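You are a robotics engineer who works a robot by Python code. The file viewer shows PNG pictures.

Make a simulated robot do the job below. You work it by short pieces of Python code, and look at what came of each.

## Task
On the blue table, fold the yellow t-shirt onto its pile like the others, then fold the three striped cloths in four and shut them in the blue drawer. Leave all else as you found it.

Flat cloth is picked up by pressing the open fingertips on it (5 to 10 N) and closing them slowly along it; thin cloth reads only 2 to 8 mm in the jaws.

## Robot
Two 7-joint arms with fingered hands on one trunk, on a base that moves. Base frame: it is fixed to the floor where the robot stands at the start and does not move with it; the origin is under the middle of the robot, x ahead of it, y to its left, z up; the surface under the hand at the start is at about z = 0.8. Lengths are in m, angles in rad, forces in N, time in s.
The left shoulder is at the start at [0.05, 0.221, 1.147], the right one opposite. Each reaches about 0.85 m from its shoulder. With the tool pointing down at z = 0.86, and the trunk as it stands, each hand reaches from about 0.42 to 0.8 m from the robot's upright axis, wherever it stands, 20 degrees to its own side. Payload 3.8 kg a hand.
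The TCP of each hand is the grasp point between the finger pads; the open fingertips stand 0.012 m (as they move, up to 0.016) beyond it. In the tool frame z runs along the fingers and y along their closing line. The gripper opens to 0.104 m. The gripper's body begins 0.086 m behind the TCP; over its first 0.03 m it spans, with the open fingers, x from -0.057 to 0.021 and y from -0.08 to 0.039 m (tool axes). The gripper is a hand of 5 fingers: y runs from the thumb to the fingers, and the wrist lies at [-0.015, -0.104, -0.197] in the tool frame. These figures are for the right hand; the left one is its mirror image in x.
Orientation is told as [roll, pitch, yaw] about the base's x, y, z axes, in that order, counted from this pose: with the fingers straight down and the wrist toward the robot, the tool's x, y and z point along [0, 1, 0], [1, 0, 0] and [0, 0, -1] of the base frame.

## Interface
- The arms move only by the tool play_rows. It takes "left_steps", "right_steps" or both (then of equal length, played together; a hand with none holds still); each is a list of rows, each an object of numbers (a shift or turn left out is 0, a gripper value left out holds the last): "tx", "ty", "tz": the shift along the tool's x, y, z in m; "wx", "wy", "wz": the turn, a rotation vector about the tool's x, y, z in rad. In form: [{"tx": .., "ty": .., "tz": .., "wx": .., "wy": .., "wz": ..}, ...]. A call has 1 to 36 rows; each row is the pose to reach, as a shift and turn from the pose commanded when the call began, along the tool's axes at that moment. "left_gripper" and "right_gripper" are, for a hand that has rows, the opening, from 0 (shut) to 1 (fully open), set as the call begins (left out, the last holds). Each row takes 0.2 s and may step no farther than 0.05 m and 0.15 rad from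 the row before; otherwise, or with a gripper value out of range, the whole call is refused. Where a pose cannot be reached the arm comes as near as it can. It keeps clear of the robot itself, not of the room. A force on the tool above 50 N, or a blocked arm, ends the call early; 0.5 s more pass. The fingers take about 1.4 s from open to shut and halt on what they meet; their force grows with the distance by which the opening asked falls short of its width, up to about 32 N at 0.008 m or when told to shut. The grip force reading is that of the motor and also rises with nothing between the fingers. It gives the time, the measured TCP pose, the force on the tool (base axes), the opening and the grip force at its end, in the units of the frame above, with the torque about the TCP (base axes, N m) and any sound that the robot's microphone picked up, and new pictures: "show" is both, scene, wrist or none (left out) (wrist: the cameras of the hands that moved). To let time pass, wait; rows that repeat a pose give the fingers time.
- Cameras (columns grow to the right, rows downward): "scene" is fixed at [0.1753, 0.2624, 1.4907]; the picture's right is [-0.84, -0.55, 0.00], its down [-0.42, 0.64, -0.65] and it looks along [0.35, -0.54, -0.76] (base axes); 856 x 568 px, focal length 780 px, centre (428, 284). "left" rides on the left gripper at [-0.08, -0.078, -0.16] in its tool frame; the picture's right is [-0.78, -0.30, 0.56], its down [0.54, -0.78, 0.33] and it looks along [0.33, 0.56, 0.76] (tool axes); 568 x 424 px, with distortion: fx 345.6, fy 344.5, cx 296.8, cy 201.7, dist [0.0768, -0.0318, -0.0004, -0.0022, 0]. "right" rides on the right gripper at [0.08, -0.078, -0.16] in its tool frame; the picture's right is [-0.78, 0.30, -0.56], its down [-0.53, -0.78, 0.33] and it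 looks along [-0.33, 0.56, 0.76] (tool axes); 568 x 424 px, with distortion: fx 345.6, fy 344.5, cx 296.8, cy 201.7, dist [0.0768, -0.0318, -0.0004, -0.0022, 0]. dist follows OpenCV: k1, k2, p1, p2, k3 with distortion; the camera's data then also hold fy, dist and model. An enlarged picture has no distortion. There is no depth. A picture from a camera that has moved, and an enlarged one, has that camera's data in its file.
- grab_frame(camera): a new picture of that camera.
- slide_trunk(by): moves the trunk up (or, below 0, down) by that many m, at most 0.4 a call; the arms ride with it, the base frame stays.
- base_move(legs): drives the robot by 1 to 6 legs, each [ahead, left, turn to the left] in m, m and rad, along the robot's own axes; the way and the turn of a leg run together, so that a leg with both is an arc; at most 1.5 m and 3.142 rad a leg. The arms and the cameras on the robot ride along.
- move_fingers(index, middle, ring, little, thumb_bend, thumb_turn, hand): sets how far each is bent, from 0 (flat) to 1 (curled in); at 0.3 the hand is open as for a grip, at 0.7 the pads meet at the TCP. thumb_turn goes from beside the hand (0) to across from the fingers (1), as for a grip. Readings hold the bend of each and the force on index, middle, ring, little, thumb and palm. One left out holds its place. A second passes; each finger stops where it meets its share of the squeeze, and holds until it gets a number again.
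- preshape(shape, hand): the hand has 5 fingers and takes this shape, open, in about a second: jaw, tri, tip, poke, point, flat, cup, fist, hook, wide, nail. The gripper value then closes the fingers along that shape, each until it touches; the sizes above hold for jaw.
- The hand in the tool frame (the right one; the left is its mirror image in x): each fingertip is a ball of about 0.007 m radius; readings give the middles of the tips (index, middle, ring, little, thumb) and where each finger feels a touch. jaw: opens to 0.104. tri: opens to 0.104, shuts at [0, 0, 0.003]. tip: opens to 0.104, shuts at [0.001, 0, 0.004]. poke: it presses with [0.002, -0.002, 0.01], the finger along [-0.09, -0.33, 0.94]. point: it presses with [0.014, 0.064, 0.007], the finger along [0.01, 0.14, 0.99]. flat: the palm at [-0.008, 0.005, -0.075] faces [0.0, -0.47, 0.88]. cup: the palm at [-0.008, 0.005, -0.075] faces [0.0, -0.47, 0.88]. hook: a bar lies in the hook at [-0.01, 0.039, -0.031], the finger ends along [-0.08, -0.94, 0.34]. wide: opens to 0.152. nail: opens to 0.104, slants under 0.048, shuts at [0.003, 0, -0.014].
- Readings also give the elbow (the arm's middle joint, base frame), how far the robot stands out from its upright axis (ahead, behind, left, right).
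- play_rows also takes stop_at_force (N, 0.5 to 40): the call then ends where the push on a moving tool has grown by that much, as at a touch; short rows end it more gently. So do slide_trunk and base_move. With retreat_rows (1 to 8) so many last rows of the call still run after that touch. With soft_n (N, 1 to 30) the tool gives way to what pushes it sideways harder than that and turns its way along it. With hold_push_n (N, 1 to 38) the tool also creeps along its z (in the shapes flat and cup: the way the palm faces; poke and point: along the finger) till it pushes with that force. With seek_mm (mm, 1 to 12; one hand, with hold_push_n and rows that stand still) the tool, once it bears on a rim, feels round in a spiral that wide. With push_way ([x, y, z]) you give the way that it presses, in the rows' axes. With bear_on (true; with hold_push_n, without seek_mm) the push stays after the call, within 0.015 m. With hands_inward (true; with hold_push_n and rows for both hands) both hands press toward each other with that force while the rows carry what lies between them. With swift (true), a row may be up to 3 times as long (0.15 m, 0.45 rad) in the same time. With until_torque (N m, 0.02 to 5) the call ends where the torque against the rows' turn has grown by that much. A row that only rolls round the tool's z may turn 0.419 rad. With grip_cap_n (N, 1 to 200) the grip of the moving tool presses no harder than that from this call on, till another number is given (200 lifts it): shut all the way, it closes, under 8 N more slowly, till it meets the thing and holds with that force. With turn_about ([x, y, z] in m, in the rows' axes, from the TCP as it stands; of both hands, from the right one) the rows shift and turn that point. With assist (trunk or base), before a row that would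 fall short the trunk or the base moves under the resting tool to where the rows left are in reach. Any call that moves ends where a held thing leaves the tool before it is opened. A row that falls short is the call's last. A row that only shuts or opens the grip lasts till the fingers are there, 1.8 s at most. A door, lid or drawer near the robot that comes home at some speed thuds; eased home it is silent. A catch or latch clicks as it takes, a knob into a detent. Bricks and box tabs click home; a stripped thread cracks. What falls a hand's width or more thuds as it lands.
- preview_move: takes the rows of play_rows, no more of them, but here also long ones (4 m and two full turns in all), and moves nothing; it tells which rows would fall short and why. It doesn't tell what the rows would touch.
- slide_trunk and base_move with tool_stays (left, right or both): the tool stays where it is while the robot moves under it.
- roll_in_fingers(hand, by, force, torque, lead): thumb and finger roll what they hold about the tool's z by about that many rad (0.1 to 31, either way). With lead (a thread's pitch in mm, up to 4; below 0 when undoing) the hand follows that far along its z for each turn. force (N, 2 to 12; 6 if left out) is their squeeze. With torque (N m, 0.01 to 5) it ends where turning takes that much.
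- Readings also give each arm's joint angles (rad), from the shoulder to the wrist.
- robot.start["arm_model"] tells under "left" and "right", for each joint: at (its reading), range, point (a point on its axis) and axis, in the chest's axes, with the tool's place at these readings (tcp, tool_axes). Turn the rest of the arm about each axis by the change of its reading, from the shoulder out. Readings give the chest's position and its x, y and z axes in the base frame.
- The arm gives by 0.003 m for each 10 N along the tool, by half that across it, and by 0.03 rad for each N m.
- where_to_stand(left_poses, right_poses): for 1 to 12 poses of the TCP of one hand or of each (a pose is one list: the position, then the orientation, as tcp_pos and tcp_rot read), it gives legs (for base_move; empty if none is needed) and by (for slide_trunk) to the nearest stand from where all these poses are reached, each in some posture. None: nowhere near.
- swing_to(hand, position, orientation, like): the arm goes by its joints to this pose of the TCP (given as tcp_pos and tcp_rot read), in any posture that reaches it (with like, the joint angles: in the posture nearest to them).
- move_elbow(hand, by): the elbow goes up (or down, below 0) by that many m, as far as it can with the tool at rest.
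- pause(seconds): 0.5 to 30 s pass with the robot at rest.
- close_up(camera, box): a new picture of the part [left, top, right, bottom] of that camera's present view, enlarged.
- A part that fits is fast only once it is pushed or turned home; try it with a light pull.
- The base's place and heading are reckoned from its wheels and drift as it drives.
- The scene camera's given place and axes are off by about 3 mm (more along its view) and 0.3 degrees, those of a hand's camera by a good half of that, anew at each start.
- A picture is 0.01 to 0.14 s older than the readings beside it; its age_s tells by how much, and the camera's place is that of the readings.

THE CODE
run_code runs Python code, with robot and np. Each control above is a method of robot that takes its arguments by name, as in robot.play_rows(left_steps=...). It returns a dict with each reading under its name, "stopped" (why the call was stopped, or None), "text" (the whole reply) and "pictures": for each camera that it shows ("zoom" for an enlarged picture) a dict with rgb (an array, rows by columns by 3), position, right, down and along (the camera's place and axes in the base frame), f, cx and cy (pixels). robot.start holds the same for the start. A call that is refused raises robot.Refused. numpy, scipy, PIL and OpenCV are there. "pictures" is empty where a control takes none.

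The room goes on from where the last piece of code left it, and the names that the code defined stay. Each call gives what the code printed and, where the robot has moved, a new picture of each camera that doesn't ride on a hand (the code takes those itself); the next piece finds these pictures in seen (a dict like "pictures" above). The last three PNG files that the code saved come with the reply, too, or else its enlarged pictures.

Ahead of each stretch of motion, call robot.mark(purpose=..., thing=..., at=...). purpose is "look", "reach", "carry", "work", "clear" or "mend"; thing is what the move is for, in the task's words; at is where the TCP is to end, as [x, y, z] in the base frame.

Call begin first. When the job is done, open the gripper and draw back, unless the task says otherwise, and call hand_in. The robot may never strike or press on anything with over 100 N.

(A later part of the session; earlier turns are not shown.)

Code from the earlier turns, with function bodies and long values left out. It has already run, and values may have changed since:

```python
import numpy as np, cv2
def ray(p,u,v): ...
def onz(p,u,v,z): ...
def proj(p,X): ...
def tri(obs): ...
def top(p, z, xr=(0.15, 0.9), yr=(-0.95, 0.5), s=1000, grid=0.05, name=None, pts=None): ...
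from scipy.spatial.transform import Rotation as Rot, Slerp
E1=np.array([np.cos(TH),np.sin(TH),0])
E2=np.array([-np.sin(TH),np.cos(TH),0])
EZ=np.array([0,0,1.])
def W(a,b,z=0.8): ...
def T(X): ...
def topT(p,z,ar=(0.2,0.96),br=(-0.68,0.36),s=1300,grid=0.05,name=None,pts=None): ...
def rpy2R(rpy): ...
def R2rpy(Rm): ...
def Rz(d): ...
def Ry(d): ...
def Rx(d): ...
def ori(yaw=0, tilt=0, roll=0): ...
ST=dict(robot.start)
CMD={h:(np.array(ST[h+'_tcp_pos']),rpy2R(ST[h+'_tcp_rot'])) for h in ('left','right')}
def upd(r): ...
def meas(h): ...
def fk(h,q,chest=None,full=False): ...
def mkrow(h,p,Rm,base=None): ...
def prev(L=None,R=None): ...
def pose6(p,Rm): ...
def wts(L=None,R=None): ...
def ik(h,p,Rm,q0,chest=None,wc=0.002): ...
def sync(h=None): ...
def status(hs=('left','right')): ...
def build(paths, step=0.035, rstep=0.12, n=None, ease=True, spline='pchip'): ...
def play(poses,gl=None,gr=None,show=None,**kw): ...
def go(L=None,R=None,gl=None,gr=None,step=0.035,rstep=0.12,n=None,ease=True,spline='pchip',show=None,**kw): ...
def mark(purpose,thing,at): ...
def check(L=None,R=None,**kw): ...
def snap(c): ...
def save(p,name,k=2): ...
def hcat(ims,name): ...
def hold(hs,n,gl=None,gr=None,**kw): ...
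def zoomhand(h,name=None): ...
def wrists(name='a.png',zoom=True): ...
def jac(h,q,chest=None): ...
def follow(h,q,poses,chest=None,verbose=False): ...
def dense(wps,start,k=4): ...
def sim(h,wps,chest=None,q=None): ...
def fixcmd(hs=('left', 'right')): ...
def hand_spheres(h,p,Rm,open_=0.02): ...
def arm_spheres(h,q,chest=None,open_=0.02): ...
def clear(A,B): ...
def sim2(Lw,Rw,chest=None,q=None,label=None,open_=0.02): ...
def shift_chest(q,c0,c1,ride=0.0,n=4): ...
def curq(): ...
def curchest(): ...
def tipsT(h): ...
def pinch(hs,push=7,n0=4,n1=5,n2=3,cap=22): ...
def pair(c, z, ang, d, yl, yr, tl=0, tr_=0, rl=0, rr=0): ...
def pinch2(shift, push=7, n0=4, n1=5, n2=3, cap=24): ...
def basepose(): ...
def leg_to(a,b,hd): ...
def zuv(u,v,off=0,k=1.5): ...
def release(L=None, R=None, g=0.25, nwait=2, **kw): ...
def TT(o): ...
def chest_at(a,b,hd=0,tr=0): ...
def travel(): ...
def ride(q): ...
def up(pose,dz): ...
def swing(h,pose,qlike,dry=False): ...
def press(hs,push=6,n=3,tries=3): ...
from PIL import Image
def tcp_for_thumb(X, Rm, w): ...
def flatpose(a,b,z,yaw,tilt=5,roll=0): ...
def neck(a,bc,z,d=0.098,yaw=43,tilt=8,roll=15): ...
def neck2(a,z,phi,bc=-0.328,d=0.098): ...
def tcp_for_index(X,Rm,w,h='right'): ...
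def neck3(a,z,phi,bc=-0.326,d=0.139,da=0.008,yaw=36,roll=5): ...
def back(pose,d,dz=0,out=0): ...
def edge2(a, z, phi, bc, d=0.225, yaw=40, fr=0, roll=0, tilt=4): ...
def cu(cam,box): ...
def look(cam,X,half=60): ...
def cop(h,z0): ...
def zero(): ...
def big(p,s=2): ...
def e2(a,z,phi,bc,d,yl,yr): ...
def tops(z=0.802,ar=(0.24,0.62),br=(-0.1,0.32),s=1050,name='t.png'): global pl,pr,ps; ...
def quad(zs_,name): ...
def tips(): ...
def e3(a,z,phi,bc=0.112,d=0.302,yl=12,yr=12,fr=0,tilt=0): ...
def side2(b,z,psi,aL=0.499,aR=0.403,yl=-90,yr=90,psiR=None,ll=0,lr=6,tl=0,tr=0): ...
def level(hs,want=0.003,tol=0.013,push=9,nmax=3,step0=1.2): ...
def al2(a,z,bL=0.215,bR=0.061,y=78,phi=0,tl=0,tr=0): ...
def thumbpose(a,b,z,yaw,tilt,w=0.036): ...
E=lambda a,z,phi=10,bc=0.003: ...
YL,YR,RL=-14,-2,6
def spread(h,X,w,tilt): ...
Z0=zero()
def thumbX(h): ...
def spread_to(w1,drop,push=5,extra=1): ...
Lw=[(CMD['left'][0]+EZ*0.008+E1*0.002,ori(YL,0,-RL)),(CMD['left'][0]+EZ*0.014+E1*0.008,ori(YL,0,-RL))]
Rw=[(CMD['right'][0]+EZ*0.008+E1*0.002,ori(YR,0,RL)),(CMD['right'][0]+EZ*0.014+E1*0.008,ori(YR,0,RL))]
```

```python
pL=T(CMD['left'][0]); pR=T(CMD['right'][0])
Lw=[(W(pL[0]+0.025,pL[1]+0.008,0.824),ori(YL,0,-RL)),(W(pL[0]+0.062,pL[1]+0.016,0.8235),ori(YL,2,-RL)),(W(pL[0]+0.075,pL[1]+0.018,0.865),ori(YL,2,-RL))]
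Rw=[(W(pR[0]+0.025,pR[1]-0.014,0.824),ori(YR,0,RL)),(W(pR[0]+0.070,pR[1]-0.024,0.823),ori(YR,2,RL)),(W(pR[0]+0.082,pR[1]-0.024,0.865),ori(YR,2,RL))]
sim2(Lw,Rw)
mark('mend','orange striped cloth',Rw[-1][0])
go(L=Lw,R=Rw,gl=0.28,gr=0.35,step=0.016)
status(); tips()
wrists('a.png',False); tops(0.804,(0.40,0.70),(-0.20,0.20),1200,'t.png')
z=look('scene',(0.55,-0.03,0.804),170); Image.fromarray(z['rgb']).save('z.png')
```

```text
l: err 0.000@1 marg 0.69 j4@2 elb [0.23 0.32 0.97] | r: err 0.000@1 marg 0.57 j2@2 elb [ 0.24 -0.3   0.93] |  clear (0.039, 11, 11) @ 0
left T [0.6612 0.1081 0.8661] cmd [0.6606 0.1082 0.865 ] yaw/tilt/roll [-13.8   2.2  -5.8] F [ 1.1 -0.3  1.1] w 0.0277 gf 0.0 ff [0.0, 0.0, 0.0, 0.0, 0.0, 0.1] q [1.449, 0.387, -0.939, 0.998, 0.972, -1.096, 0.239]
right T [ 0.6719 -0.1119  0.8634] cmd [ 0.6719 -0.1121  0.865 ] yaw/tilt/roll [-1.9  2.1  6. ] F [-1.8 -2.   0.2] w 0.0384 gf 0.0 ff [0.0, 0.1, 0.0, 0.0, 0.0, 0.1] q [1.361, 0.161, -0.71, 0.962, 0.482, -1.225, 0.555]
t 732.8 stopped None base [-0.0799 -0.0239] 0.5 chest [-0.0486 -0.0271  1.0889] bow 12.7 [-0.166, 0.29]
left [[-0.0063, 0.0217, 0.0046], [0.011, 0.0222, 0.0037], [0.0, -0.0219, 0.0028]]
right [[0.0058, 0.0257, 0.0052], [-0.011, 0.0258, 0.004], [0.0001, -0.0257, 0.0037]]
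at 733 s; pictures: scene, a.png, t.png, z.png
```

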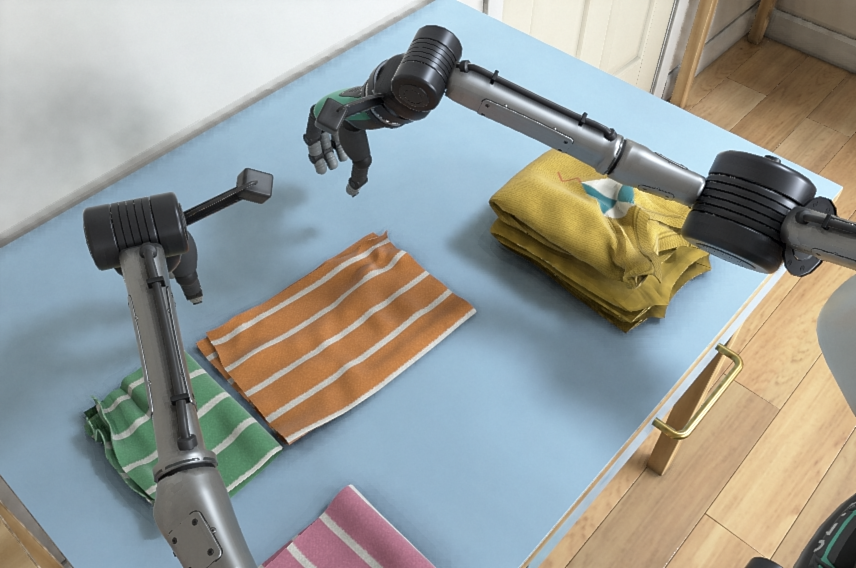

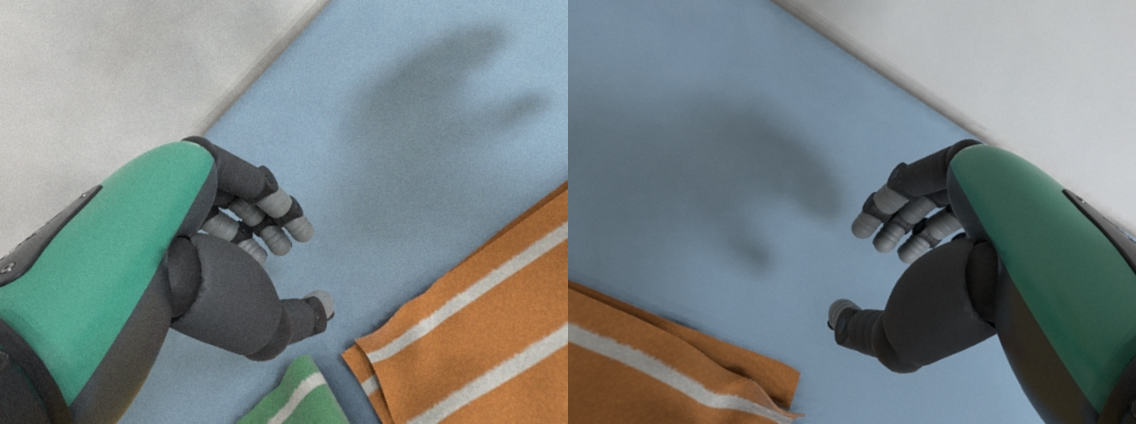

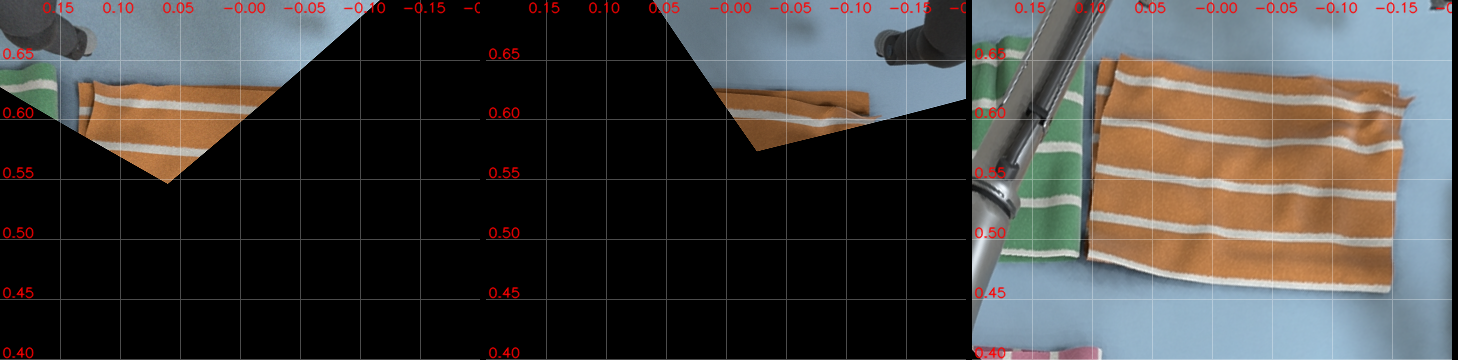

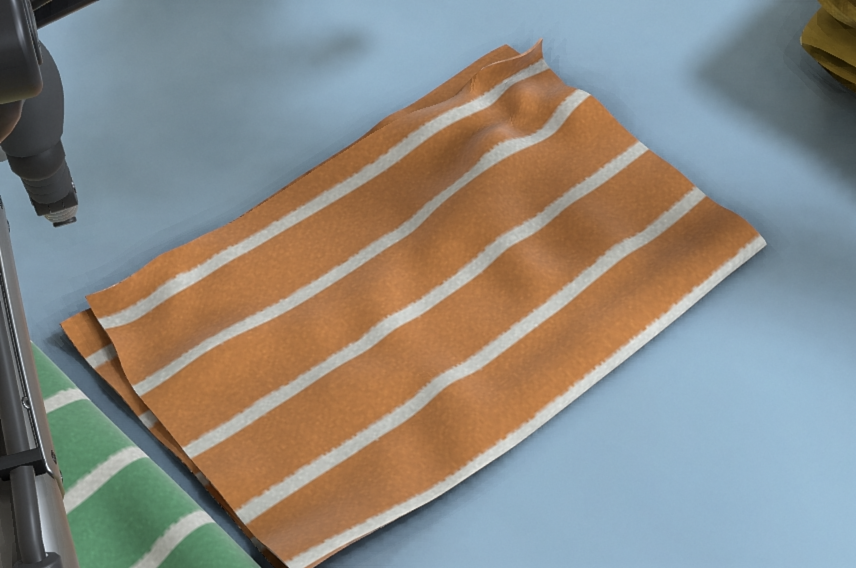

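```python
aL,aR=0.594,0.474
def path2(aL,aR,yl=-92,yr=88,lr=6):
    S=lambda b,z,psi,psiR=None,da=0: side2(b,z,psi,aL+da,aR+da,yl,yr,psiR,0,lr)
    return [S(-0.10,0.87,0),S(-0.10,0.812,0),S(-0.07,0.875,5,3),S(0.0,0.895,10,6,0.004),S(0.07,0.86,15,8,0.007),S(0.105,0.826,17,9,0.009),S(0.135,0.86,15,8,0.009)]
wp=path2(aL,aR)
pre=((W(0.63,0.02,0.885),ori(-55,0,0)),(W(0.55,-0.12,0.89),ori(45,0,6)))
for a0 in (-0.05,-0.025,0.0):
    for b0 in (-0.06,-0.024,0.03):
        for hd in (0,):
            sim2([pre[0]]+[w[0] for w in wp],[pre[1]]+[w[1] for w in wp],chest_at(a0,b0,hd,-0.059),label=str((a0,b0,hd)),open_=0.04)
```

```text
(-0.05, -0.06, 0) l: err 0.000@6 marg 0.19 j4@6 elb [0.29 0.25 1.  ] | r: err 0.000@0 marg 0.20 j2@7 elb [ 0.22 -0.4   0.9 ] |  clear (0.032, 3, 4) @ 1
(-0.05, -0.024, 0) l: err 0.023@4 marg -0.18 j4@2 elb [0.29 0.28 1.  ] | r: err 0.000@0 marg 0.31 j2@7 elb [ 0.21 -0.38  0.9 ] |  clear (0.032, 3, 4) @ 1
(-0.05, 0.03, 0) l: err 0.027@2 marg -0.10 j4@3 elb [0.29 0.3  0.98] | r: err 0.000@0 marg 0.38 j6@4 elb [ 0.19 -0.36  0.91] |  clear (0.025, 6, 7) @ 2
(-0.025, -0.06, 0) l: err 0.000@5 marg 0.38 j6@7 elb [0.29 0.28 0.97] | r: err 0.000@0 marg 0.24 j2@7 elb [ 0.23 -0.41  0.9 ] |  clear (0.032, 3, 4) @ 1
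(-0.025, -0.024, 0) l: err 0.000@3 marg 0.38 j2@2 elb [0.3  0.3  0.97] | r: err 0.000@0 marg 0.34 j2@7 elb [ 0.22 -0.39  0.9 ] |  clear (0.032, 3, 4) @ 1
(-0.025, 0.03, 0) l: err 0.000@2 marg 0.00 j4@2 elb [0.3  0.33 0.96] | r: err 0.000@0 marg 0.37 j6@4 elb [ 0.2  -0.37  0.9 ] |  clear (0.032, 3, 4) @ 1
(0.0, -0.06, 0) l: err 0.000@5 marg 0.42 j6@7 elb [0.3  0.3  0.96] | r: err 0.000@0 marg 0.27 j2@7 elb [ 0.25 -0.42  0.89] |  clear (0.032, 3, 4) @ 1
(0.0, -0.024, 0) l: err 0.000@5 marg 0.46 j6@7 elb [0.3  0.33 0.95] | r: err 0.000@0 marg 0.37 j2@7 elb [ 0.23 -0.41  0.89] |  clear (0.032, 3, 4) @ 1
(0.0, 0.03, 0) l: err 0.000@1 marg 0.31 j2@2 elb [0.31 0.36 0.95] | r: err 0.000@0 marg 0.36 j6@4 elb [ 0.21 -0.38  0.9 ] |  clear (0.032, 3, 4) @ 1
at 733 s; pictures: none, as the robot has not moved
```

```python
print([k for k in ST if 'elbow' in k], T(ST['right_elbow']), T(ST['left_elbow']))
print(ST['text'])
```

```text
['left_elbow', 'right_elbow'] [ 0.2661 -0.2736  0.979 ] [0.2574 0.2849 1.0029]
time: 0.0
left_tcp_pos: [0.4555, 0.0131, 0.9716]
left_tcp_rot: [-0.005, 0.003, 0.0]
left_wrist_force: [0.0, 0.0, 0.0]
left_ft_torque: [0.0, 0.0, 0.0]
left_gripper_width: 0.1037
left_gripper_force: 0.1
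left_shape: jaw
left_bend: [0.3, 0.3, 0.3, 0.3, 0.3, 0.97]
left_finger forces: [0.0, 0.0, 0.0, 0.1, 0.0, 0.1]
left_fingertips: [[-0.006, 0.0581, 0.0032], [0.0108, 0.0587, 0.0036], [0.0281, 0.06, -0.0001], [0.0425, 0.057, -0.0192], [0.0002, -0.059, 0.002]]
left_joint angles: [0.984, 0.283, -0.841, 2.114, 0.377, -2.007, 0.995]
left_elbow: [0.2767, 0.2809, 0.971]
right_tcp_pos: [0.4796, -0.3278, 0.966]
right_tcp_rot: [-0.002, 0.0, -0.003]
right_wrist_force: [0.0, 0.0, 0.0]
right_ft_torque: [0.0, 0.0, 0.0]
right_gripper_width: 0.1037
right_gripper_force: 0.0
right_shape: jaw
right_bend: [0.3, 0.3, 0.3, 0.3, 0.3, 0.97]
right_finger forces: [0.0, 0.0, 0.0, 0.0, 0.1, 0.0]
right_fingertips: [[0.0057, 0.0575, 0.0032], [-0.0112, 0.0591, 0.0041], [-0.0282, 0.059, -0.0002], [-0.0427, 0.0565, -0.0194], [-0.0003, -0.0592, 0.0023]]
right_joint angles: [0.593, 1.452, -0.356, 2.157, -2.0, 1.194, -2.459]
right_elbow: [0.0952, -0.51, 1.1188]
trunk travel left (down, up): [-0.225, 0.231]
robot x, y, heading: [-0.0001, 0.0058, -0.006]
stands out: [0.55, 0.32, 0.35, 0.58]
chest position: [0.0111, -0.0001, 1.1522]
chest axes: [[0.99, 0.0, -0.1411], [0.0, 1.0, 0.0001], [0.1411, -0.0001, 0.99]]
at 733 s; pictures: none, as the robot has not moved
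```

```python
PILE=(np.array([0.28,-0.385,0.7]),np.array([0.52,-0.195,0.89]))
def boxd(Ss,box):
    d=[np.linalg.norm(np.maximum(0,np.maximum(box[0]-T(c),T(c)-box[1])))-r for c,r in Ss]; i=int(np.argmin(d)); return round(d[i],3),i
def dense(h,q,ws,chest):
    cur=fk(h,q,chest); D=[]; seg=[]
    for k,w in enumerate(ws):
        n=max(1,int(max(np.linalg.norm(w[0]-cur[0])/0.04,Rot.from_matrix(w[1]@cur[1].T).magnitude()/0.2)))
        sl=Slerp([0,1],Rot.from_matrix([cur[1],w[1]]))
        D+=[(cur[0]+(w[0]-cur[0])*u,sl(u).as_matrix()) for u in np.arange(1,n+1)/n]; cur=w; seg+=[k]*n
    return D,seg
def pileclear(h,ws,chest,q=None,box=None):
    q=ST[h+'_joint angles'] if q is None else q
    D,seg=dense(h,q,ws,chest); o=follow(h,q,D,chest)
    c=[boxd(arm_spheres(h,x[0],chest,0.04),box or PILE) for x in o]; i=int(np.argmin([x[0] for x in c])); return c[i],seg[i]
Lw=[pre[0]]+[w[0] for w in wp]; Rw=[pre[1]]+[w[1] for w in wp]
for tr in (-0.059,-0.03,0.0):
  for a0,b0,hd in ((-0.025,-0.024,0),(0.0,-0.024,0),(0.0,0.0,-8),(0.0,0.02,-15),(-0.01,0.0,0)):
    ch=chest_at(a0,b0,hd,tr)
    sim2(Lw,Rw,ch,label=str((a0,b0,hd,tr)),open_=0.04); print('     pile',pileclear('right',Rw,ch))
```

```text
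(-0.025, -0.024, 0, -0.059) l: err 0.000@3 marg 0.38 j2@2 elb [0.3  0.3  0.97] | r: err 0.000@0 marg 0.34 j2@7 elb [ 0.22 -0.39  0.9 ] |  clear (0.032, 3, 4) @ 1
     pile ((np.float64(-0.018), 18), 3)
(0.0, -0.024, 0, -0.059) l: err 0.000@5 marg 0.46 j6@7 elb [0.3  0.33 0.95] | r: err 0.000@0 marg 0.37 j2@7 elb [ 0.23 -0.41  0.89] |  clear (0.032, 3, 4) @ 1
     pile ((np.float64(-0.029), 18), 3)
(0.0, 0.0, -8, -0.059) l: err 0.000@5 marg 0.55 j6@7 elb [0.31 0.36 0.95] | r: err 0.000@0 marg 0.26 j2@7 elb [ 0.21 -0.38  0.89] |  clear (0.032, 3, 4) @ 1
     pile ((np.float64(-0.013), 18), 3)
(0.0, 0.02, -15, -0.059) l: err 0.000@5 marg 0.64 j6@7 elb [0.32 0.39 0.95] | r: err 0.000@0 marg 0.16 j2@7 elb [ 0.19 -0.35  0.9 ] |  clear (0.032, 3, 4) @ 1
     pile ((np.float64(-0.0), 18), 6)
(-0.01, 0.0, 0, -0.059) l: err 0.000@3 marg 0.37 j2@2 elb [0.3  0.33 0.95] | r: err 0.000@0 marg 0.38 j6@4 elb [ 0.22 -0.39  0.9 ] |  clear (0.032, 3, 4) @ 1
     pile ((np.float64(-0.02), 18), 3)
(-0.025, -0.024, 0, -0.03) l: err 0.000@2 marg 0.15 j4@2 elb [0.29 0.28 1.  ] | r: err 0.000@0 marg 0.34 j2@7 elb [ 0.21 -0.39  0.93] |  clear (0.032, 3, 4) @ 1
     pile ((np.float64(0.014), 18), 3)
(0.0, -0.024, 0, -0.03) l: err 0.000@3 marg 0.43 j2@2 elb [0.3  0.31 0.98] | r: err 0.000@0 marg 0.37 j2@7 elb [ 0.22 -0.41  0.92] |  clear (0.032, 3, 4) @ 1
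     pile ((np.float64(0.003), 18), 3)
(0.0, 0.0, -8, -0.03) l: err 0.000@5 marg 0.58 j6@7 elb [0.31 0.35 0.97] | r: err 0.000@0 marg 0.26 j2@7 elb [ 0.2  -0.38  0.92] |  clear (0.032, 3, 4) @ 1
     pile ((np.float64(0.016), 18), 6)
(0.0, 0.02, -15, -0.03) l: err 0.000@5 marg 0.67 j6@7 elb [0.32 0.38 0.98] | r: err 0.000@0 marg 0.16 j2@7 elb [ 0.18 -0.35  0.93] |  clear (0.032, 3, 4) @ 1
     pile ((np.float64(0.025), 5), 2)
(-0.01, 0.0, 0, -0.03) l: err 0.000@2 marg 0.27 j4@2 elb [0.3  0.32 0.99] | r: err 0.000@0 marg 0.43 j2@7 elb [ 0.2  -0.39  0.93] |  clear (0.032, 3, 4) @ 1
     pile ((np.float64(0.006), 18), 6)
(-0.025, -0.024, 0, 0.0) l: err 0.012@2 marg -0.08 j4@1 elb [0.29 0.26 1.05] | r: err 0.000@0 marg 0.33 j2@7 elb [ 0.2  -0.39  0.96] |  clear (0.032, 3, 4) @ 1
     pile ((np.float64(0.025), 5), 2)
(0.0, -0.024, 0, 0.0) l: err 0.000@2 marg 0.27 j4@2 elb [0.3  0.29 1.02] | r: err 0.000@0 marg 0.37 j2@7 elb [ 0.21 -0.4   0.96] |  clear (0.032, 3, 4) @ 1
     pile ((np.float64(0.025), 5), 2)
(0.0, 0.0, -8, 0.0) l: err 0.000@3 marg 0.55 j4@2 elb [0.3  0.34 1.  ] | r: err 0.000@0 marg 0.26 j2@7 elb [ 0.19 -0.37  0.95] |  clear (0.032, 3, 4) @ 1
     pile ((np.float64(0.025), 5), 2)
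(0.0, 0.02, -15, 0.0) l: err 0.000@5 marg 0.69 j6@7 elb [0.31 0.37 1.  ] | r: err 0.000@0 marg 0.15 j2@7 elb [ 0.17 -0.34  0.96] |  clear (0.032, 3, 4) @ 1
     pile ((np.float64(0.025), 5), 2)
(-0.01, 0.0, 0, 0.0) l: err 0.031@4 marg -0.24 j4@2 elb [0.31 0.29 1.04] | r: err 0.000@0 marg 0.42 j2@7 elb [ 0.19 -0.38  0.96] |  clear (0.032, 3, 4) @ 1
     pile ((np.float64(0.025), 5), 2)
at 733 s; pictures: none, as the robot has not moved
```

```python
ch=chest_at(-0.008,-0.012,-6,-0.01)
sim2(Lw,Rw,ch,open_=0.04); print(pileclear('right',Rw,ch))
mark('reach','orange striped cloth',wp[0][1][0])
upd(robot.slide_trunk(by=0.049)); sync()
upd(robot.base_move(legs=[leg_to(-0.008,-0.012,-6)],tool_stays='both')); sync()
status(); print(T(ST['right_elbow']))
pre=((W(0.64,0.02,0.90),ori(-55,0,0)),(W(0.56,-0.115,0.905),ori(42,0,6)))
Lw=[pre[0]]+[w[0] for w in wp]; Rw=[pre[1]]+[w[1] for w in wp]
sim2(Lw,Rw,open_=0.04); print(pileclear('right',Rw,None))
```

```text
l: err 0.000@3 marg 0.50 j4@2 elb [0.3  0.32 1.  ] | r: err 0.000@0 marg 0.26 j2@7 elb [ 0.19 -0.38  0.94] |  clear (0.032, 3, 4) @ 1
((np.float64(0.025), 5), 2)
left T [0.6614 0.11   0.9139] cmd [0.6614 0.11   0.9139] yaw/tilt/roll [-13.8   2.1  -5.9] F [ 0.7 -0.6  1. ] w 0.0277 gf 0.1 ff [0.1, 0.0, 0.0, 0.1, 0.0, 0.0] q [0.963, 0.48, -0.452, 1.489, 0.658, -1.367, 0.286]
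right T [ 0.6728 -0.1105  0.9122] cmd [ 0.6728 -0.1105  0.9122] yaw/tilt/roll [-1.9  2.   5.9] F [-1.6 -1.5  0.1] w 0.0384 gf 0.1 ff [0.0, 0.0, 0.1, 0.0, 0.1, 0.0] q [1.096, -0.01, -0.489, 1.169, 0.234, -1.356, 0.443]
t 736.0 stopped None base [-0.0123 -0.0141] -5.98 chest [ 0.0042 -0.0167  1.1424] bow 8.8 [-0.216, 0.241]
[ 0.2722 -0.2502  0.9861]
 l: err 0.000@3 marg 0.39 j6@7 elb [0.29 0.29 0.97] | r: err 0.000@0 marg 0.15 j2@7 elb [ 0.18 -0.33  0.91] |  clear (0.025, 3, 4) @ 1
((np.float64(0.014), 18), 4)
at 736 s; pictures: scene
```

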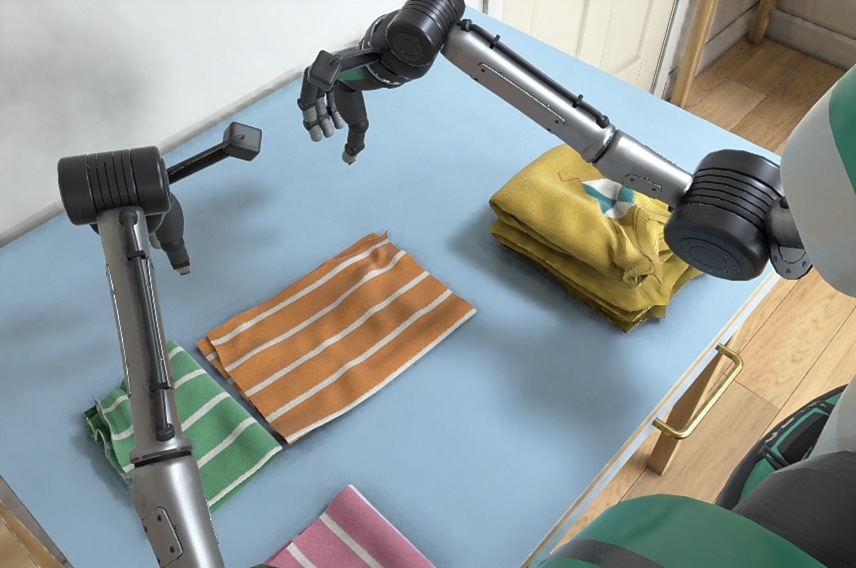

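```python
hov=side2(-0.092,0.878,0,aL+0.002,aR,-92,88,None,0,6)
mark('reach','orange striped cloth',hov[1][0])
go(L=[pre[0],hov[0]],R=[pre[1],hov[1]],gl=0.385,gr=0.385,step=0.04,rstep=0.135)
print(T(ST['right_elbow']),T(ST['left_elbow']))
status()
wrists('a.png',False); tops(0.804,(0.40,0.70),(-0.20,0.20),1200,'t.png')
```

```text
[ 0.208  -0.3573  0.945 ] [0.3339 0.1738 1.0192]
left T [ 0.5956 -0.092   0.8781] cmd [ 0.596 -0.092  0.878] yaw/tilt/roll [-92.   -0.2   0. ] F [0.5 0.3 1.3] w 0.0376 gf 0.0 ff [0.1, 0.0, 0.1, 0.0, 0.0, 0.0] q [1.23, 0.073, -0.667, 0.915, 1.171, -1.466, -0.988]
right T [ 0.4731 -0.0913  0.8778] cmd [ 0.474 -0.092  0.878] yaw/tilt/roll [88.  -0.  -5.8] F [1.3 1.2 0.9] w 0.041 gf 0.1 ff [0.0, 0.0, 0.0, 0.0, 0.1, 0.0] q [0.873, 0.396, -0.637, 1.717, 1.215, -1.543, -0.836]
t 739.3 stopped None base [-0.0125 -0.0142] -5.86 chest [ 0.0037 -0.0167  1.1428] bow 8.8 [-0.216, 0.241]
at 739 s; pictures: scene, a.png, t.png
```

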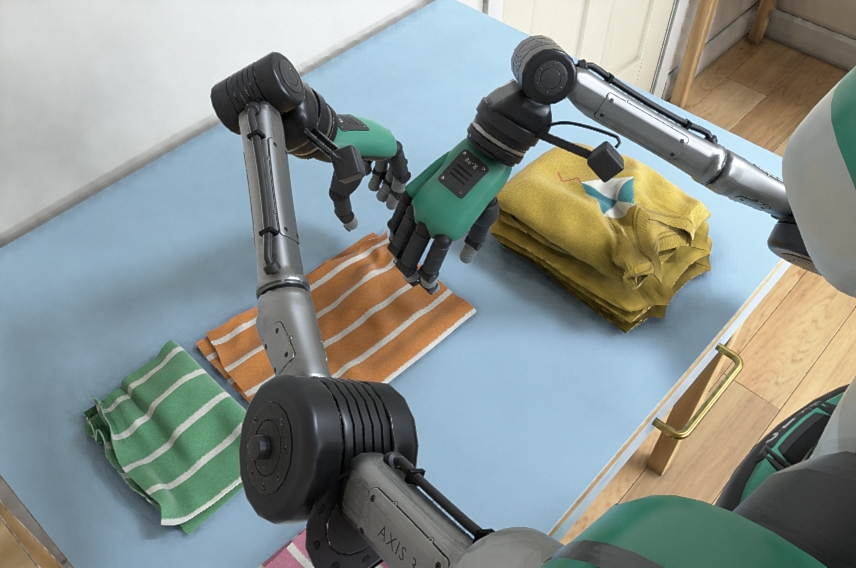

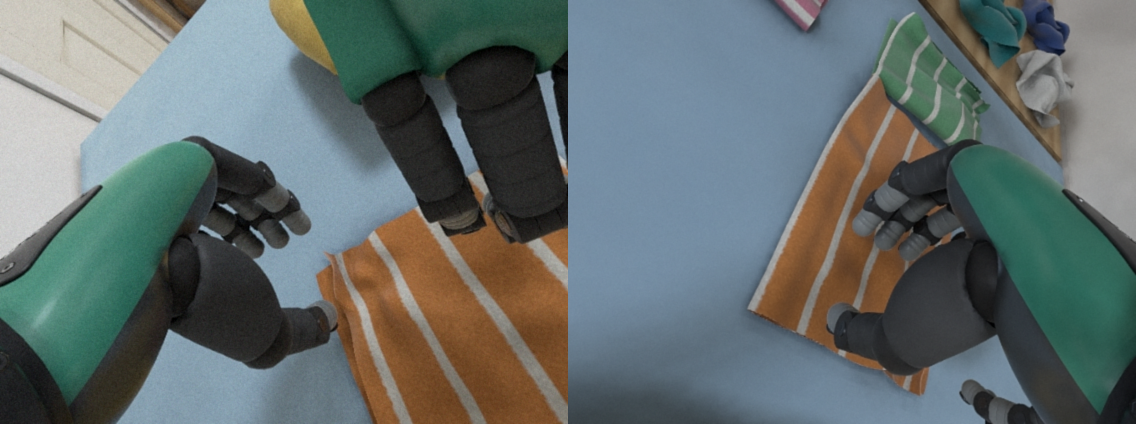

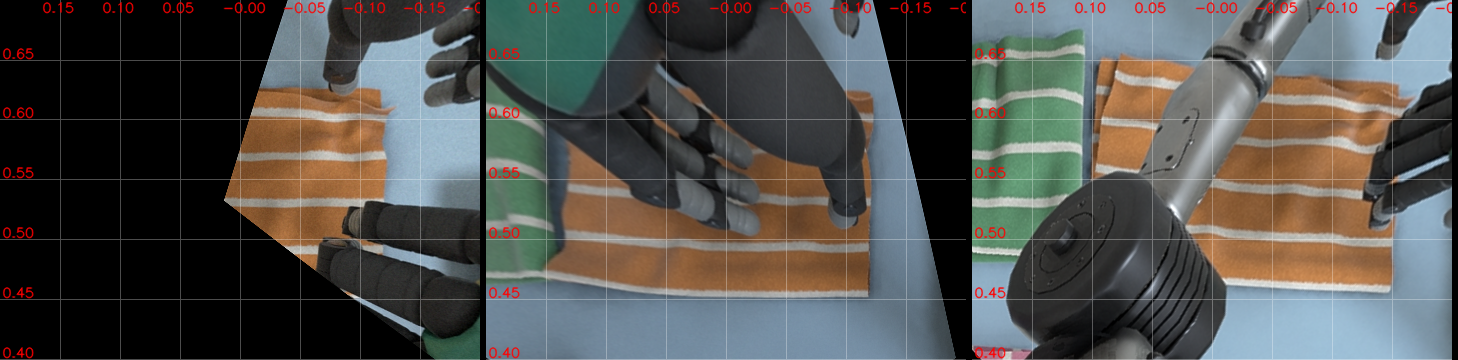

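```python
aL,aR=0.592,0.474
def S2(b,z,psi,psiR=None,da=0,dbL=0,tl=0,tr=0,lr=6):
    l,r=side2(b,z,psi,aL+da,aR+da,-91,89,psiR,0,lr,tl,tr); return (l[0]+E2*dbL,l[1]),r
w=S2(-0.098,0.8155,0,dbL=-0.003,tl=0.3,tr=-0.3,lr=3)
mark('reach','orange striped cloth',w[1][0])
upd(robot.move_elbow(hand='right',by=0.035)); 
go(L=[w[0]],R=[(w[1][0]-EZ*0.001,w[1][1])],step=0.025)
Z0=zero()
hs=['left','right']
hold(hs,5,hold_push_n=9)
print(level(hs,want=0.0,tol=0.015,step0=0.9))
status(); print(T(ST['right_elbow']))
wrists('a.png')
```

```text
left Fz 6.5 cop x,y -0.0003 -0.0315 touch [None, None, None, None, [-0.0037, -0.0184, 0.0134]] tips [[-0.0059, 0.027, 0.0037], [0.0106, 0.0273, 0.0042], [0.0011, -0.0278, 0.003]]
right Fz 9.9 cop x,y 0.0053 0.0306 touch [None, None, None, None, [0.0022, -0.012, 0.013]] tips [[0.006, 0.0255, 0.0047], [-0.0107, 0.0272, 0.0044], [-0.0004, -0.028, 0.0028]]
left Fz 7.2 cop x,y -0.0005 -0.0046 touch [[-0.0102, 0.0275, 0.0119], None, None, None, None] tips [[-0.0059, 0.027, 0.0037], [0.0106, 0.0273, 0.0042], [-0.0002, -0.0282, 0.003]]
right Fz 9.1 cop x,y 0.0043 0.0287 touch [None, None, None, None, [0.0022, -0.012, 0.013]] tips [[0.006, 0.0255, 0.0047], [-0.0107, 0.0272, 0.0044], [-0.0004, -0.028, 0.0028]]
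left Fz 8.3 cop x,y 0.0005 -0.0251 touch [None, [0.0065, 0.0247, 0.0119], None, None, None] tips [[-0.0079, 0.027, 0.0036], [0.0106, 0.0273, 0.0042], [-0.0002, -0.0282, 0.003]]
right Fz 10.2 cop x,y 0.0039 -0.0259 touch [None, None, None, None, [0.0044, -0.031, 0.0117]] tips [[0.0066, 0.0293, 0.0037], [-0.0107, 0.0272, 0.0044], [-0.0004, -0.028, 0.0028]]
left Fz 8.1 cop x,y -0.0013 -0.0057 touch [[-0.0105, 0.0276, 0.0121], None, None, None, None] tips [[-0.0053, 0.0271, 0.0036], [0.0106, 0.0273, 0.0042], [-0.0019, -0.0273, 0.0039]]
right Fz 7.8 cop x,y 0.0013 0.0076 touch [None, None, None, None, [0.0033, -0.0318, 0.012]] tips [[0.006, 0.0273, 0.0043], [-0.0107, 0.0272, 0.0044], [-0.0004, -0.028, 0.0028]]
{'left': np.float64(-0.005673032326772316), 'right': np.float64(0.007611473288179134)}
left T [ 0.5905 -0.1014  0.8121] cmd [ 0.5905 -0.1014  0.8121] yaw/tilt/roll [-90.9  -1.2   0.2] F [-0.6  0.2  9.7] w 0.0384 gf 0.0 ff [2.8, 0.0, 0.0, 0.1, 0.1, 0.0] q [1.159, 0.033, -0.695, 0.829, 1.124, -1.349, -1.045]
right T [ 0.4736 -0.0963  0.8099] cmd [ 0.4736 -0.0963  0.8099] yaw/tilt/roll [89.1  1.1 -3.1] F [0.5 1.9 7.8] w 0.0403 gf 0.0 ff [0.0, 0.0, 0.0, 0.0, 3.4, 0.0] q [0.927, 0.513, -0.871, 1.588, 1.381, -1.311, -0.935]
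t 745.4 stopped None base [-0.0125 -0.0142] -5.86 chest [ 0.002  -0.0162  1.1423] bow 8.7 [-0.216, 0.241]
[ 0.2046 -0.3842  0.9602]
at 745 s; pictures: scene, a.png
```

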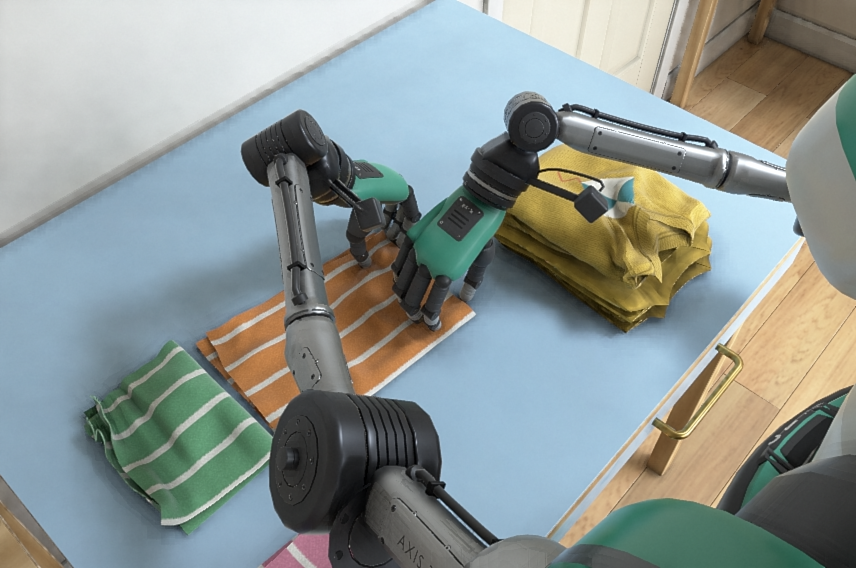

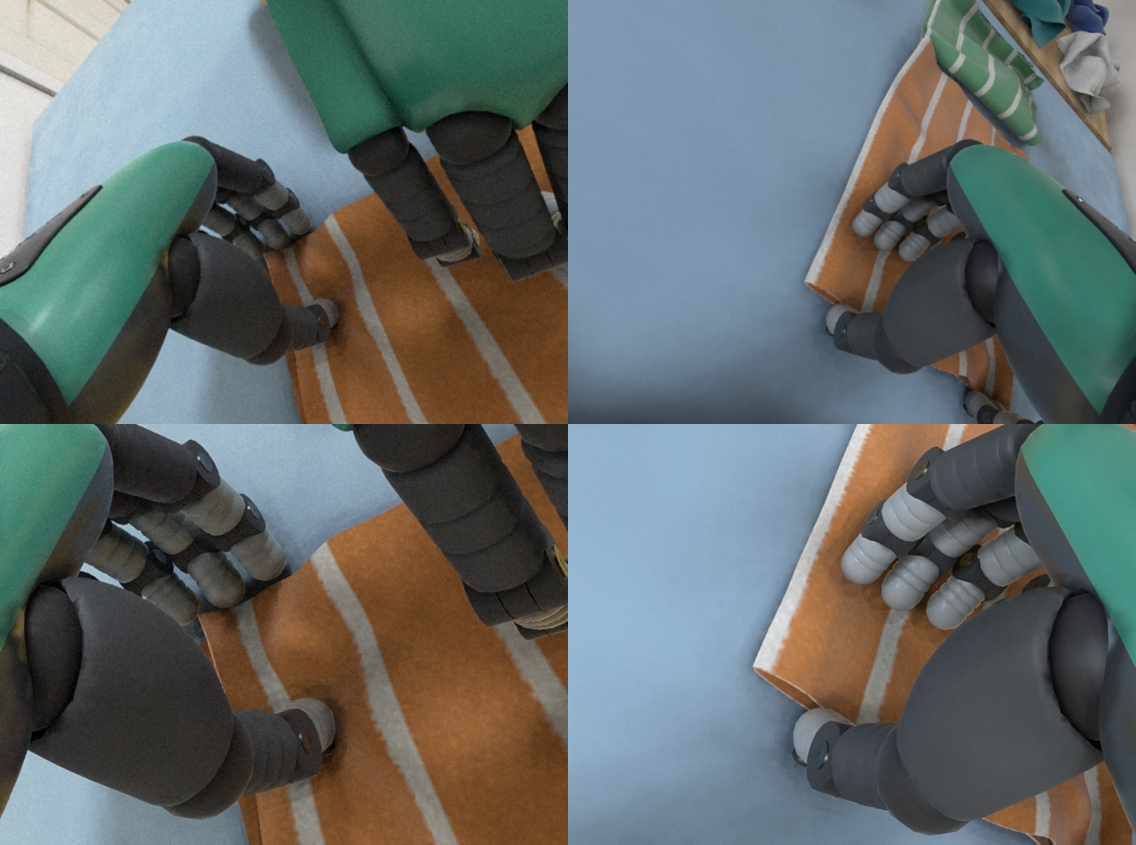

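```python
mark('work','orange striped cloth',CMD['right'][0]-E2*0.01)
pinch2({'left':0.01,'right':-0.01},push=9,n0=0,n1=6,cap=22)
tips()
wrists('a.png')
```

```text
widths [0.0046, 0.0]
left T [ 0.5916 -0.111   0.8126] cmd [ 0.5916 -0.111   0.8126] yaw/tilt/roll [-90.8  -1.2   0.3] F [1.  0.4 7.3] w 0.0 gf 21.6 ff [0.0, 0.2, 0.0, 0.1, 0.1, 0.0] q [1.175, 0.007, -0.698, 0.796, 1.119, -1.335, -1.045]
right T [ 0.4745 -0.1066  0.8107] cmd [ 0.4745 -0.1066  0.8107] yaw/tilt/roll [89.1  1.1 -3.1] F [2.2 1.4 8. ] w 0.0 gf 22.0 ff [0.0, 0.0, 0.0, 0.0, 0.0, 0.0] q [0.923, 0.532, -0.857, 1.592, 1.395, -1.318, -0.951]
t 748.3 stopped None base [-0.0125 -0.0142] -5.86 chest [ 0.0029 -0.0164  1.1427] bow 8.7 [-0.216, 0.241]
left [[-0.008, 0.0041, 0.0041], [0.0112, 0.0042, 0.0057], [-0.001, -0.0103, 0.003]]
right [[0.0081, 0.0039, 0.0048], [-0.0104, 0.006, 0.0048], [0.0016, -0.0089, 0.0036]]
at 748 s; pictures: scene, a.png
```

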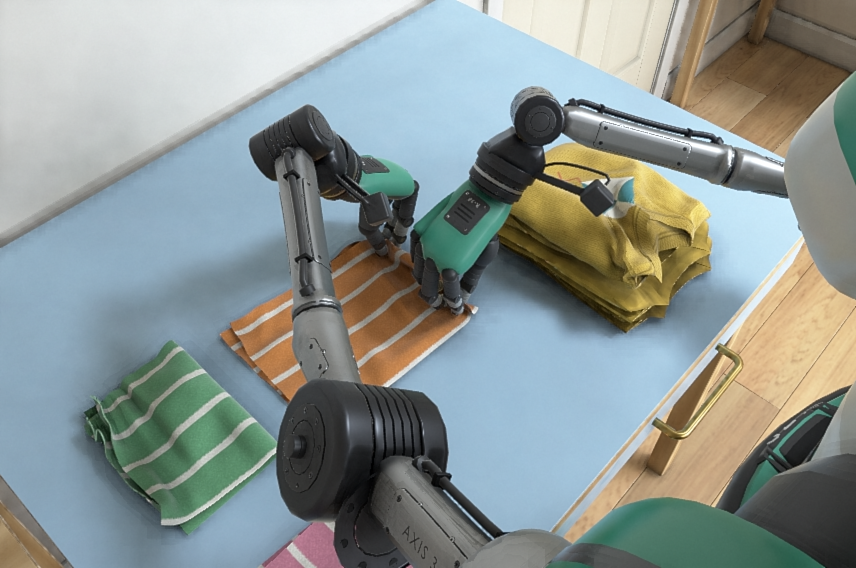

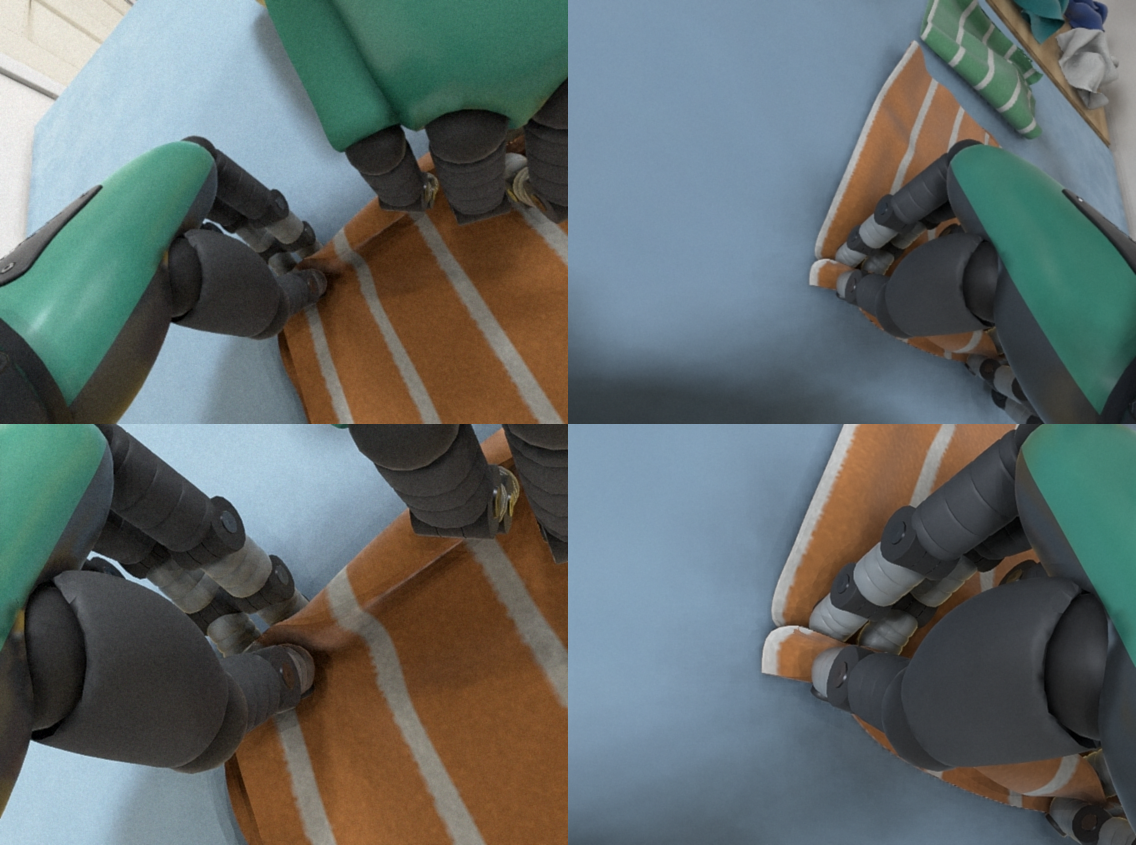

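```python
aL,aR=0.590,0.476
wp=[S2(-0.100,0.845,1,0,0,-0.003,lr=3),S2(-0.065,0.880,5,3,0.001,-0.002,lr=4),S2(-0.015,0.892,10,5,0.003,0,lr=4),S2(0.03,0.873,14,7,0.005,0,lr=4),S2(0.055,0.845,16,8,0.006,0,lr=4)]
Lw=[w[0] for w in wp]; Rw=[w[1] for w in wp]
sim2(Lw,Rw,open_=0.0); print(pileclear('right',Rw,None))
mark('work','orange striped cloth',Rw[-1][0])
go(L=Lw,R=Rw,step=0.024)
status(); tips(); print(T(ST['right_elbow']))
wrists('a.png'); tops(0.806,(0.40,0.70),(-0.15,0.20),1300,'t.png')
```

```text
l: err 0.000@1 marg 0.46 j2@0 elb [0.29 0.27 0.97] | r: err 0.000@3 marg 0.50 j2@4 elb [ 0.21 -0.39  0.97] |  clear (0.038, 11, 7) @ 0
((np.float64(0.027), 5), 0)
left T [0.597  0.056  0.8459] cmd [0.596 0.055 0.845] yaw/tilt/roll [-91.1  15.6  -0.3] F [-0.   0.2  1.2] w 0.0 gf 22.5 ff [0.0, 0.0, 0.0, 0.0, 0.0, 0.1] q [0.965, 0.365, -0.372, 1.066, 1.417, -1.532, -1.276]
right T [0.4822 0.0555 0.8459] cmd [0.482 0.055 0.845] yaw/tilt/roll [89.  -7.9 -4. ] F [1.  1.  0.3] w 0.0 gf 21.8 ff [0.1, 0.0, 0.1, 0.0, 0.1, 0.0] q [1.157, 0.087, -1.066, 1.37, 1.147, -1.375, -0.634]
t 751.4 stopped None base [-0.0125 -0.0142] -5.86 chest [ 0.0038 -0.0167  1.1424] bow 8.8 [-0.216, 0.241]
left [[-0.0056, 0.0051, 0.0046], [0.0131, 0.0022, 0.0052], [0.0, -0.0105, 0.0037]]
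right [[0.0081, 0.0039, 0.0048], [-0.0104, 0.006, 0.0048], [0.0016, -0.0089, 0.0036]]
[ 0.2731 -0.2674  0.9909]
at 751 s; pictures: scene, a.png, t.png
```

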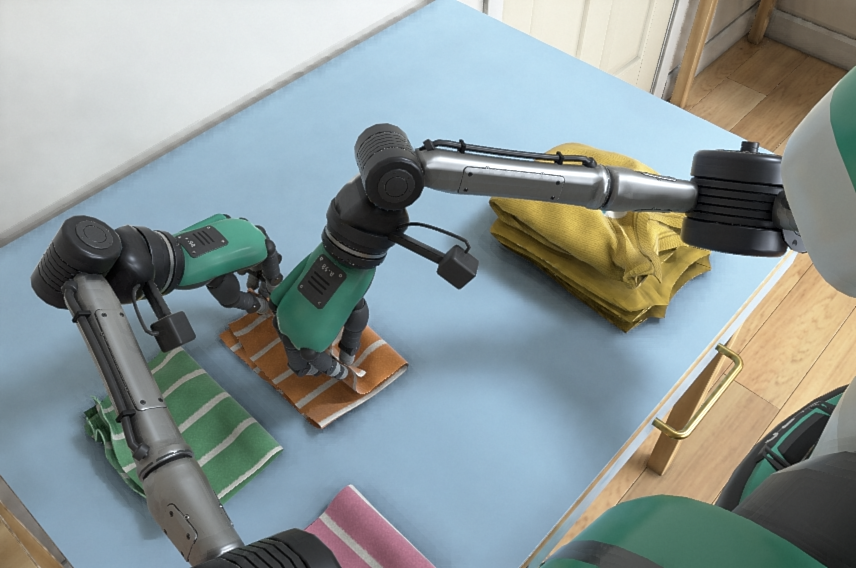

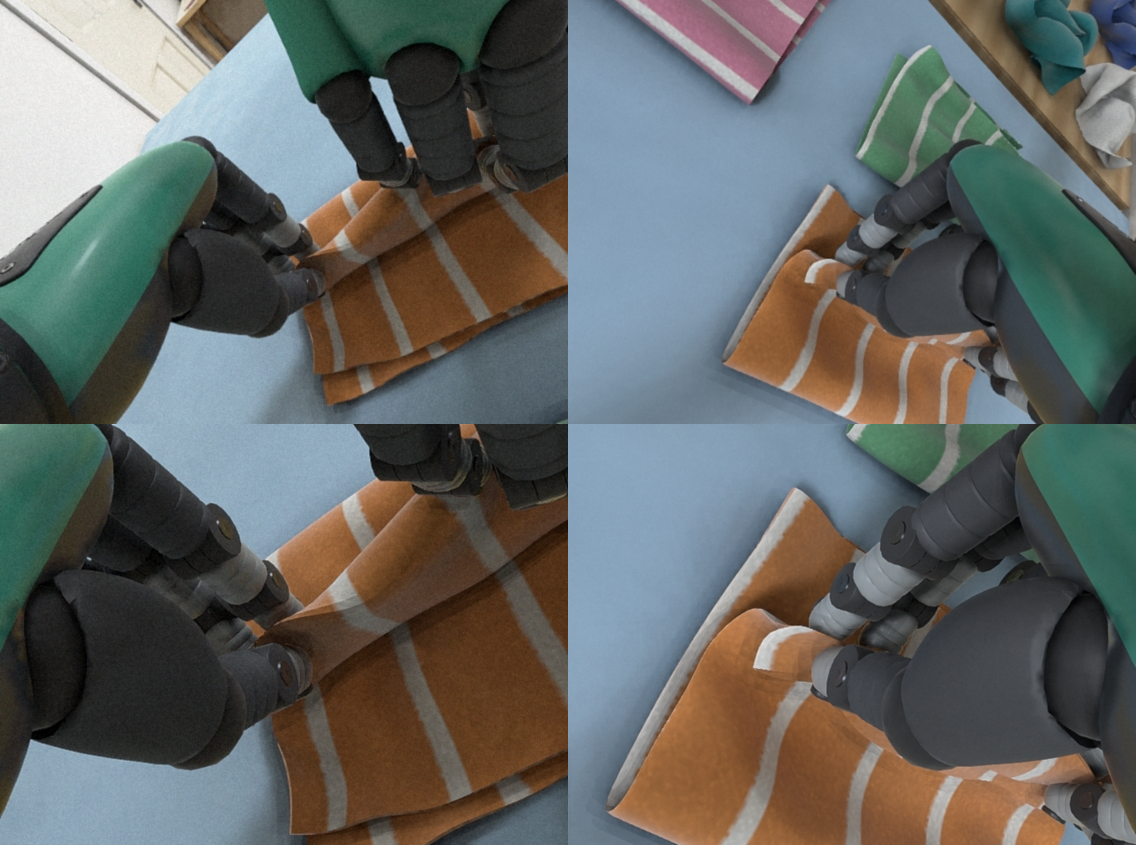

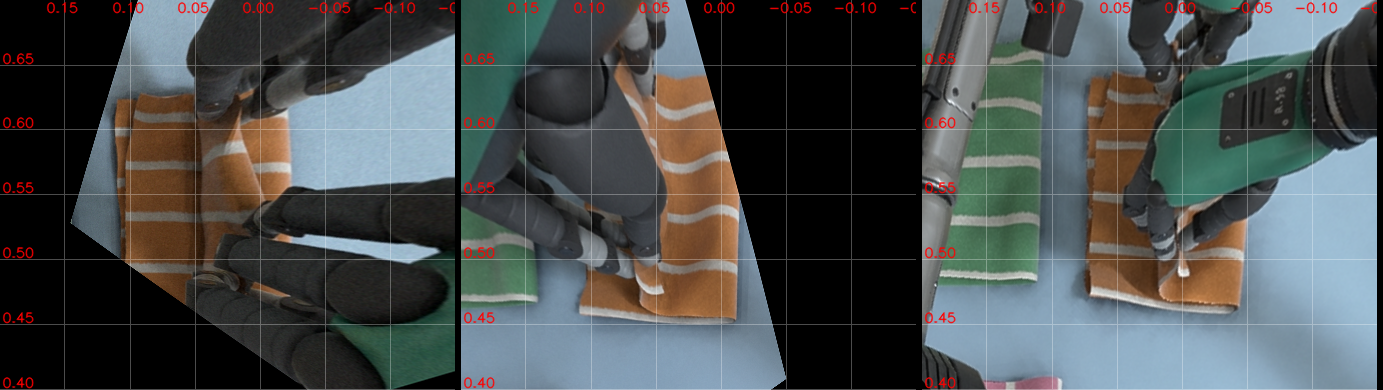

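```python
w=S2(0.070,0.827,17,9,0.003,0,lr=4)
go(L=[w[0]],R=[w[1]],n=3)
wp=[S2(0.074,0.826,17,9,0.003,0,lr=4),S2(0.098,0.826,17,9,0.003,0,lr=4),S2(0.116,0.830,16,9,0.003,0,lr=4),S2(0.122,0.885,8,5,0.003,0,lr=4)]
mark('clear','orange striped cloth',wp[-1][1][0])
release(L=[w[0] for w in wp],R=[w[1] for w in wp],g=0.2,nwait=2,step=0.018)
status(); tips()
wrists('a.png',False); tops(0.806,(0.40,0.70),(-0.10,0.25),1300,'t.png')
z=look('scene',(0.55,0.03,0.806),130); Image.fromarray(z['rgb']).save('z.png')
```

```text
left T [0.5939 0.1222 0.8862] cmd [0.593 0.122 0.885] yaw/tilt/roll [-90.9   7.8  -0.3] F [0.1 0.5 1.3] w 0.022 gf 0.1 ff [0.1, 0.0, 0.1, 0.0, 0.1, 0.0] q [1.021, 0.485, -0.372, 1.148, 1.396, -1.669, -1.206]
right T [0.4794 0.1217 0.8852] cmd [0.479 0.122 0.885] yaw/tilt/roll [89.  -5.  -4.1] F [0.8 0.9 0.3] w 0.0217 gf 0.1 ff [0.0, 0.0, 0.0, 0.0, 0.1, 0.0] q [1.358, -0.021, -1.232, 1.255, 1.321, -1.241, -0.534]
t 755.1 stopped None base [-0.0125 -0.0142] -5.86 chest [ 0.0037 -0.0166  1.1426] bow 8.8 [-0.216, 0.241]
left [[-0.006, 0.018, 0.0034], [0.0114, 0.0185, 0.0044], [0.0003, -0.018, 0.0028]]
right [[0.0061, 0.0171, 0.0034], [-0.0107, 0.0182, 0.0045], [0.0003, -0.0189, 0.003]]
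at 755 s; pictures: scene, a.png, t.png, z.png
```

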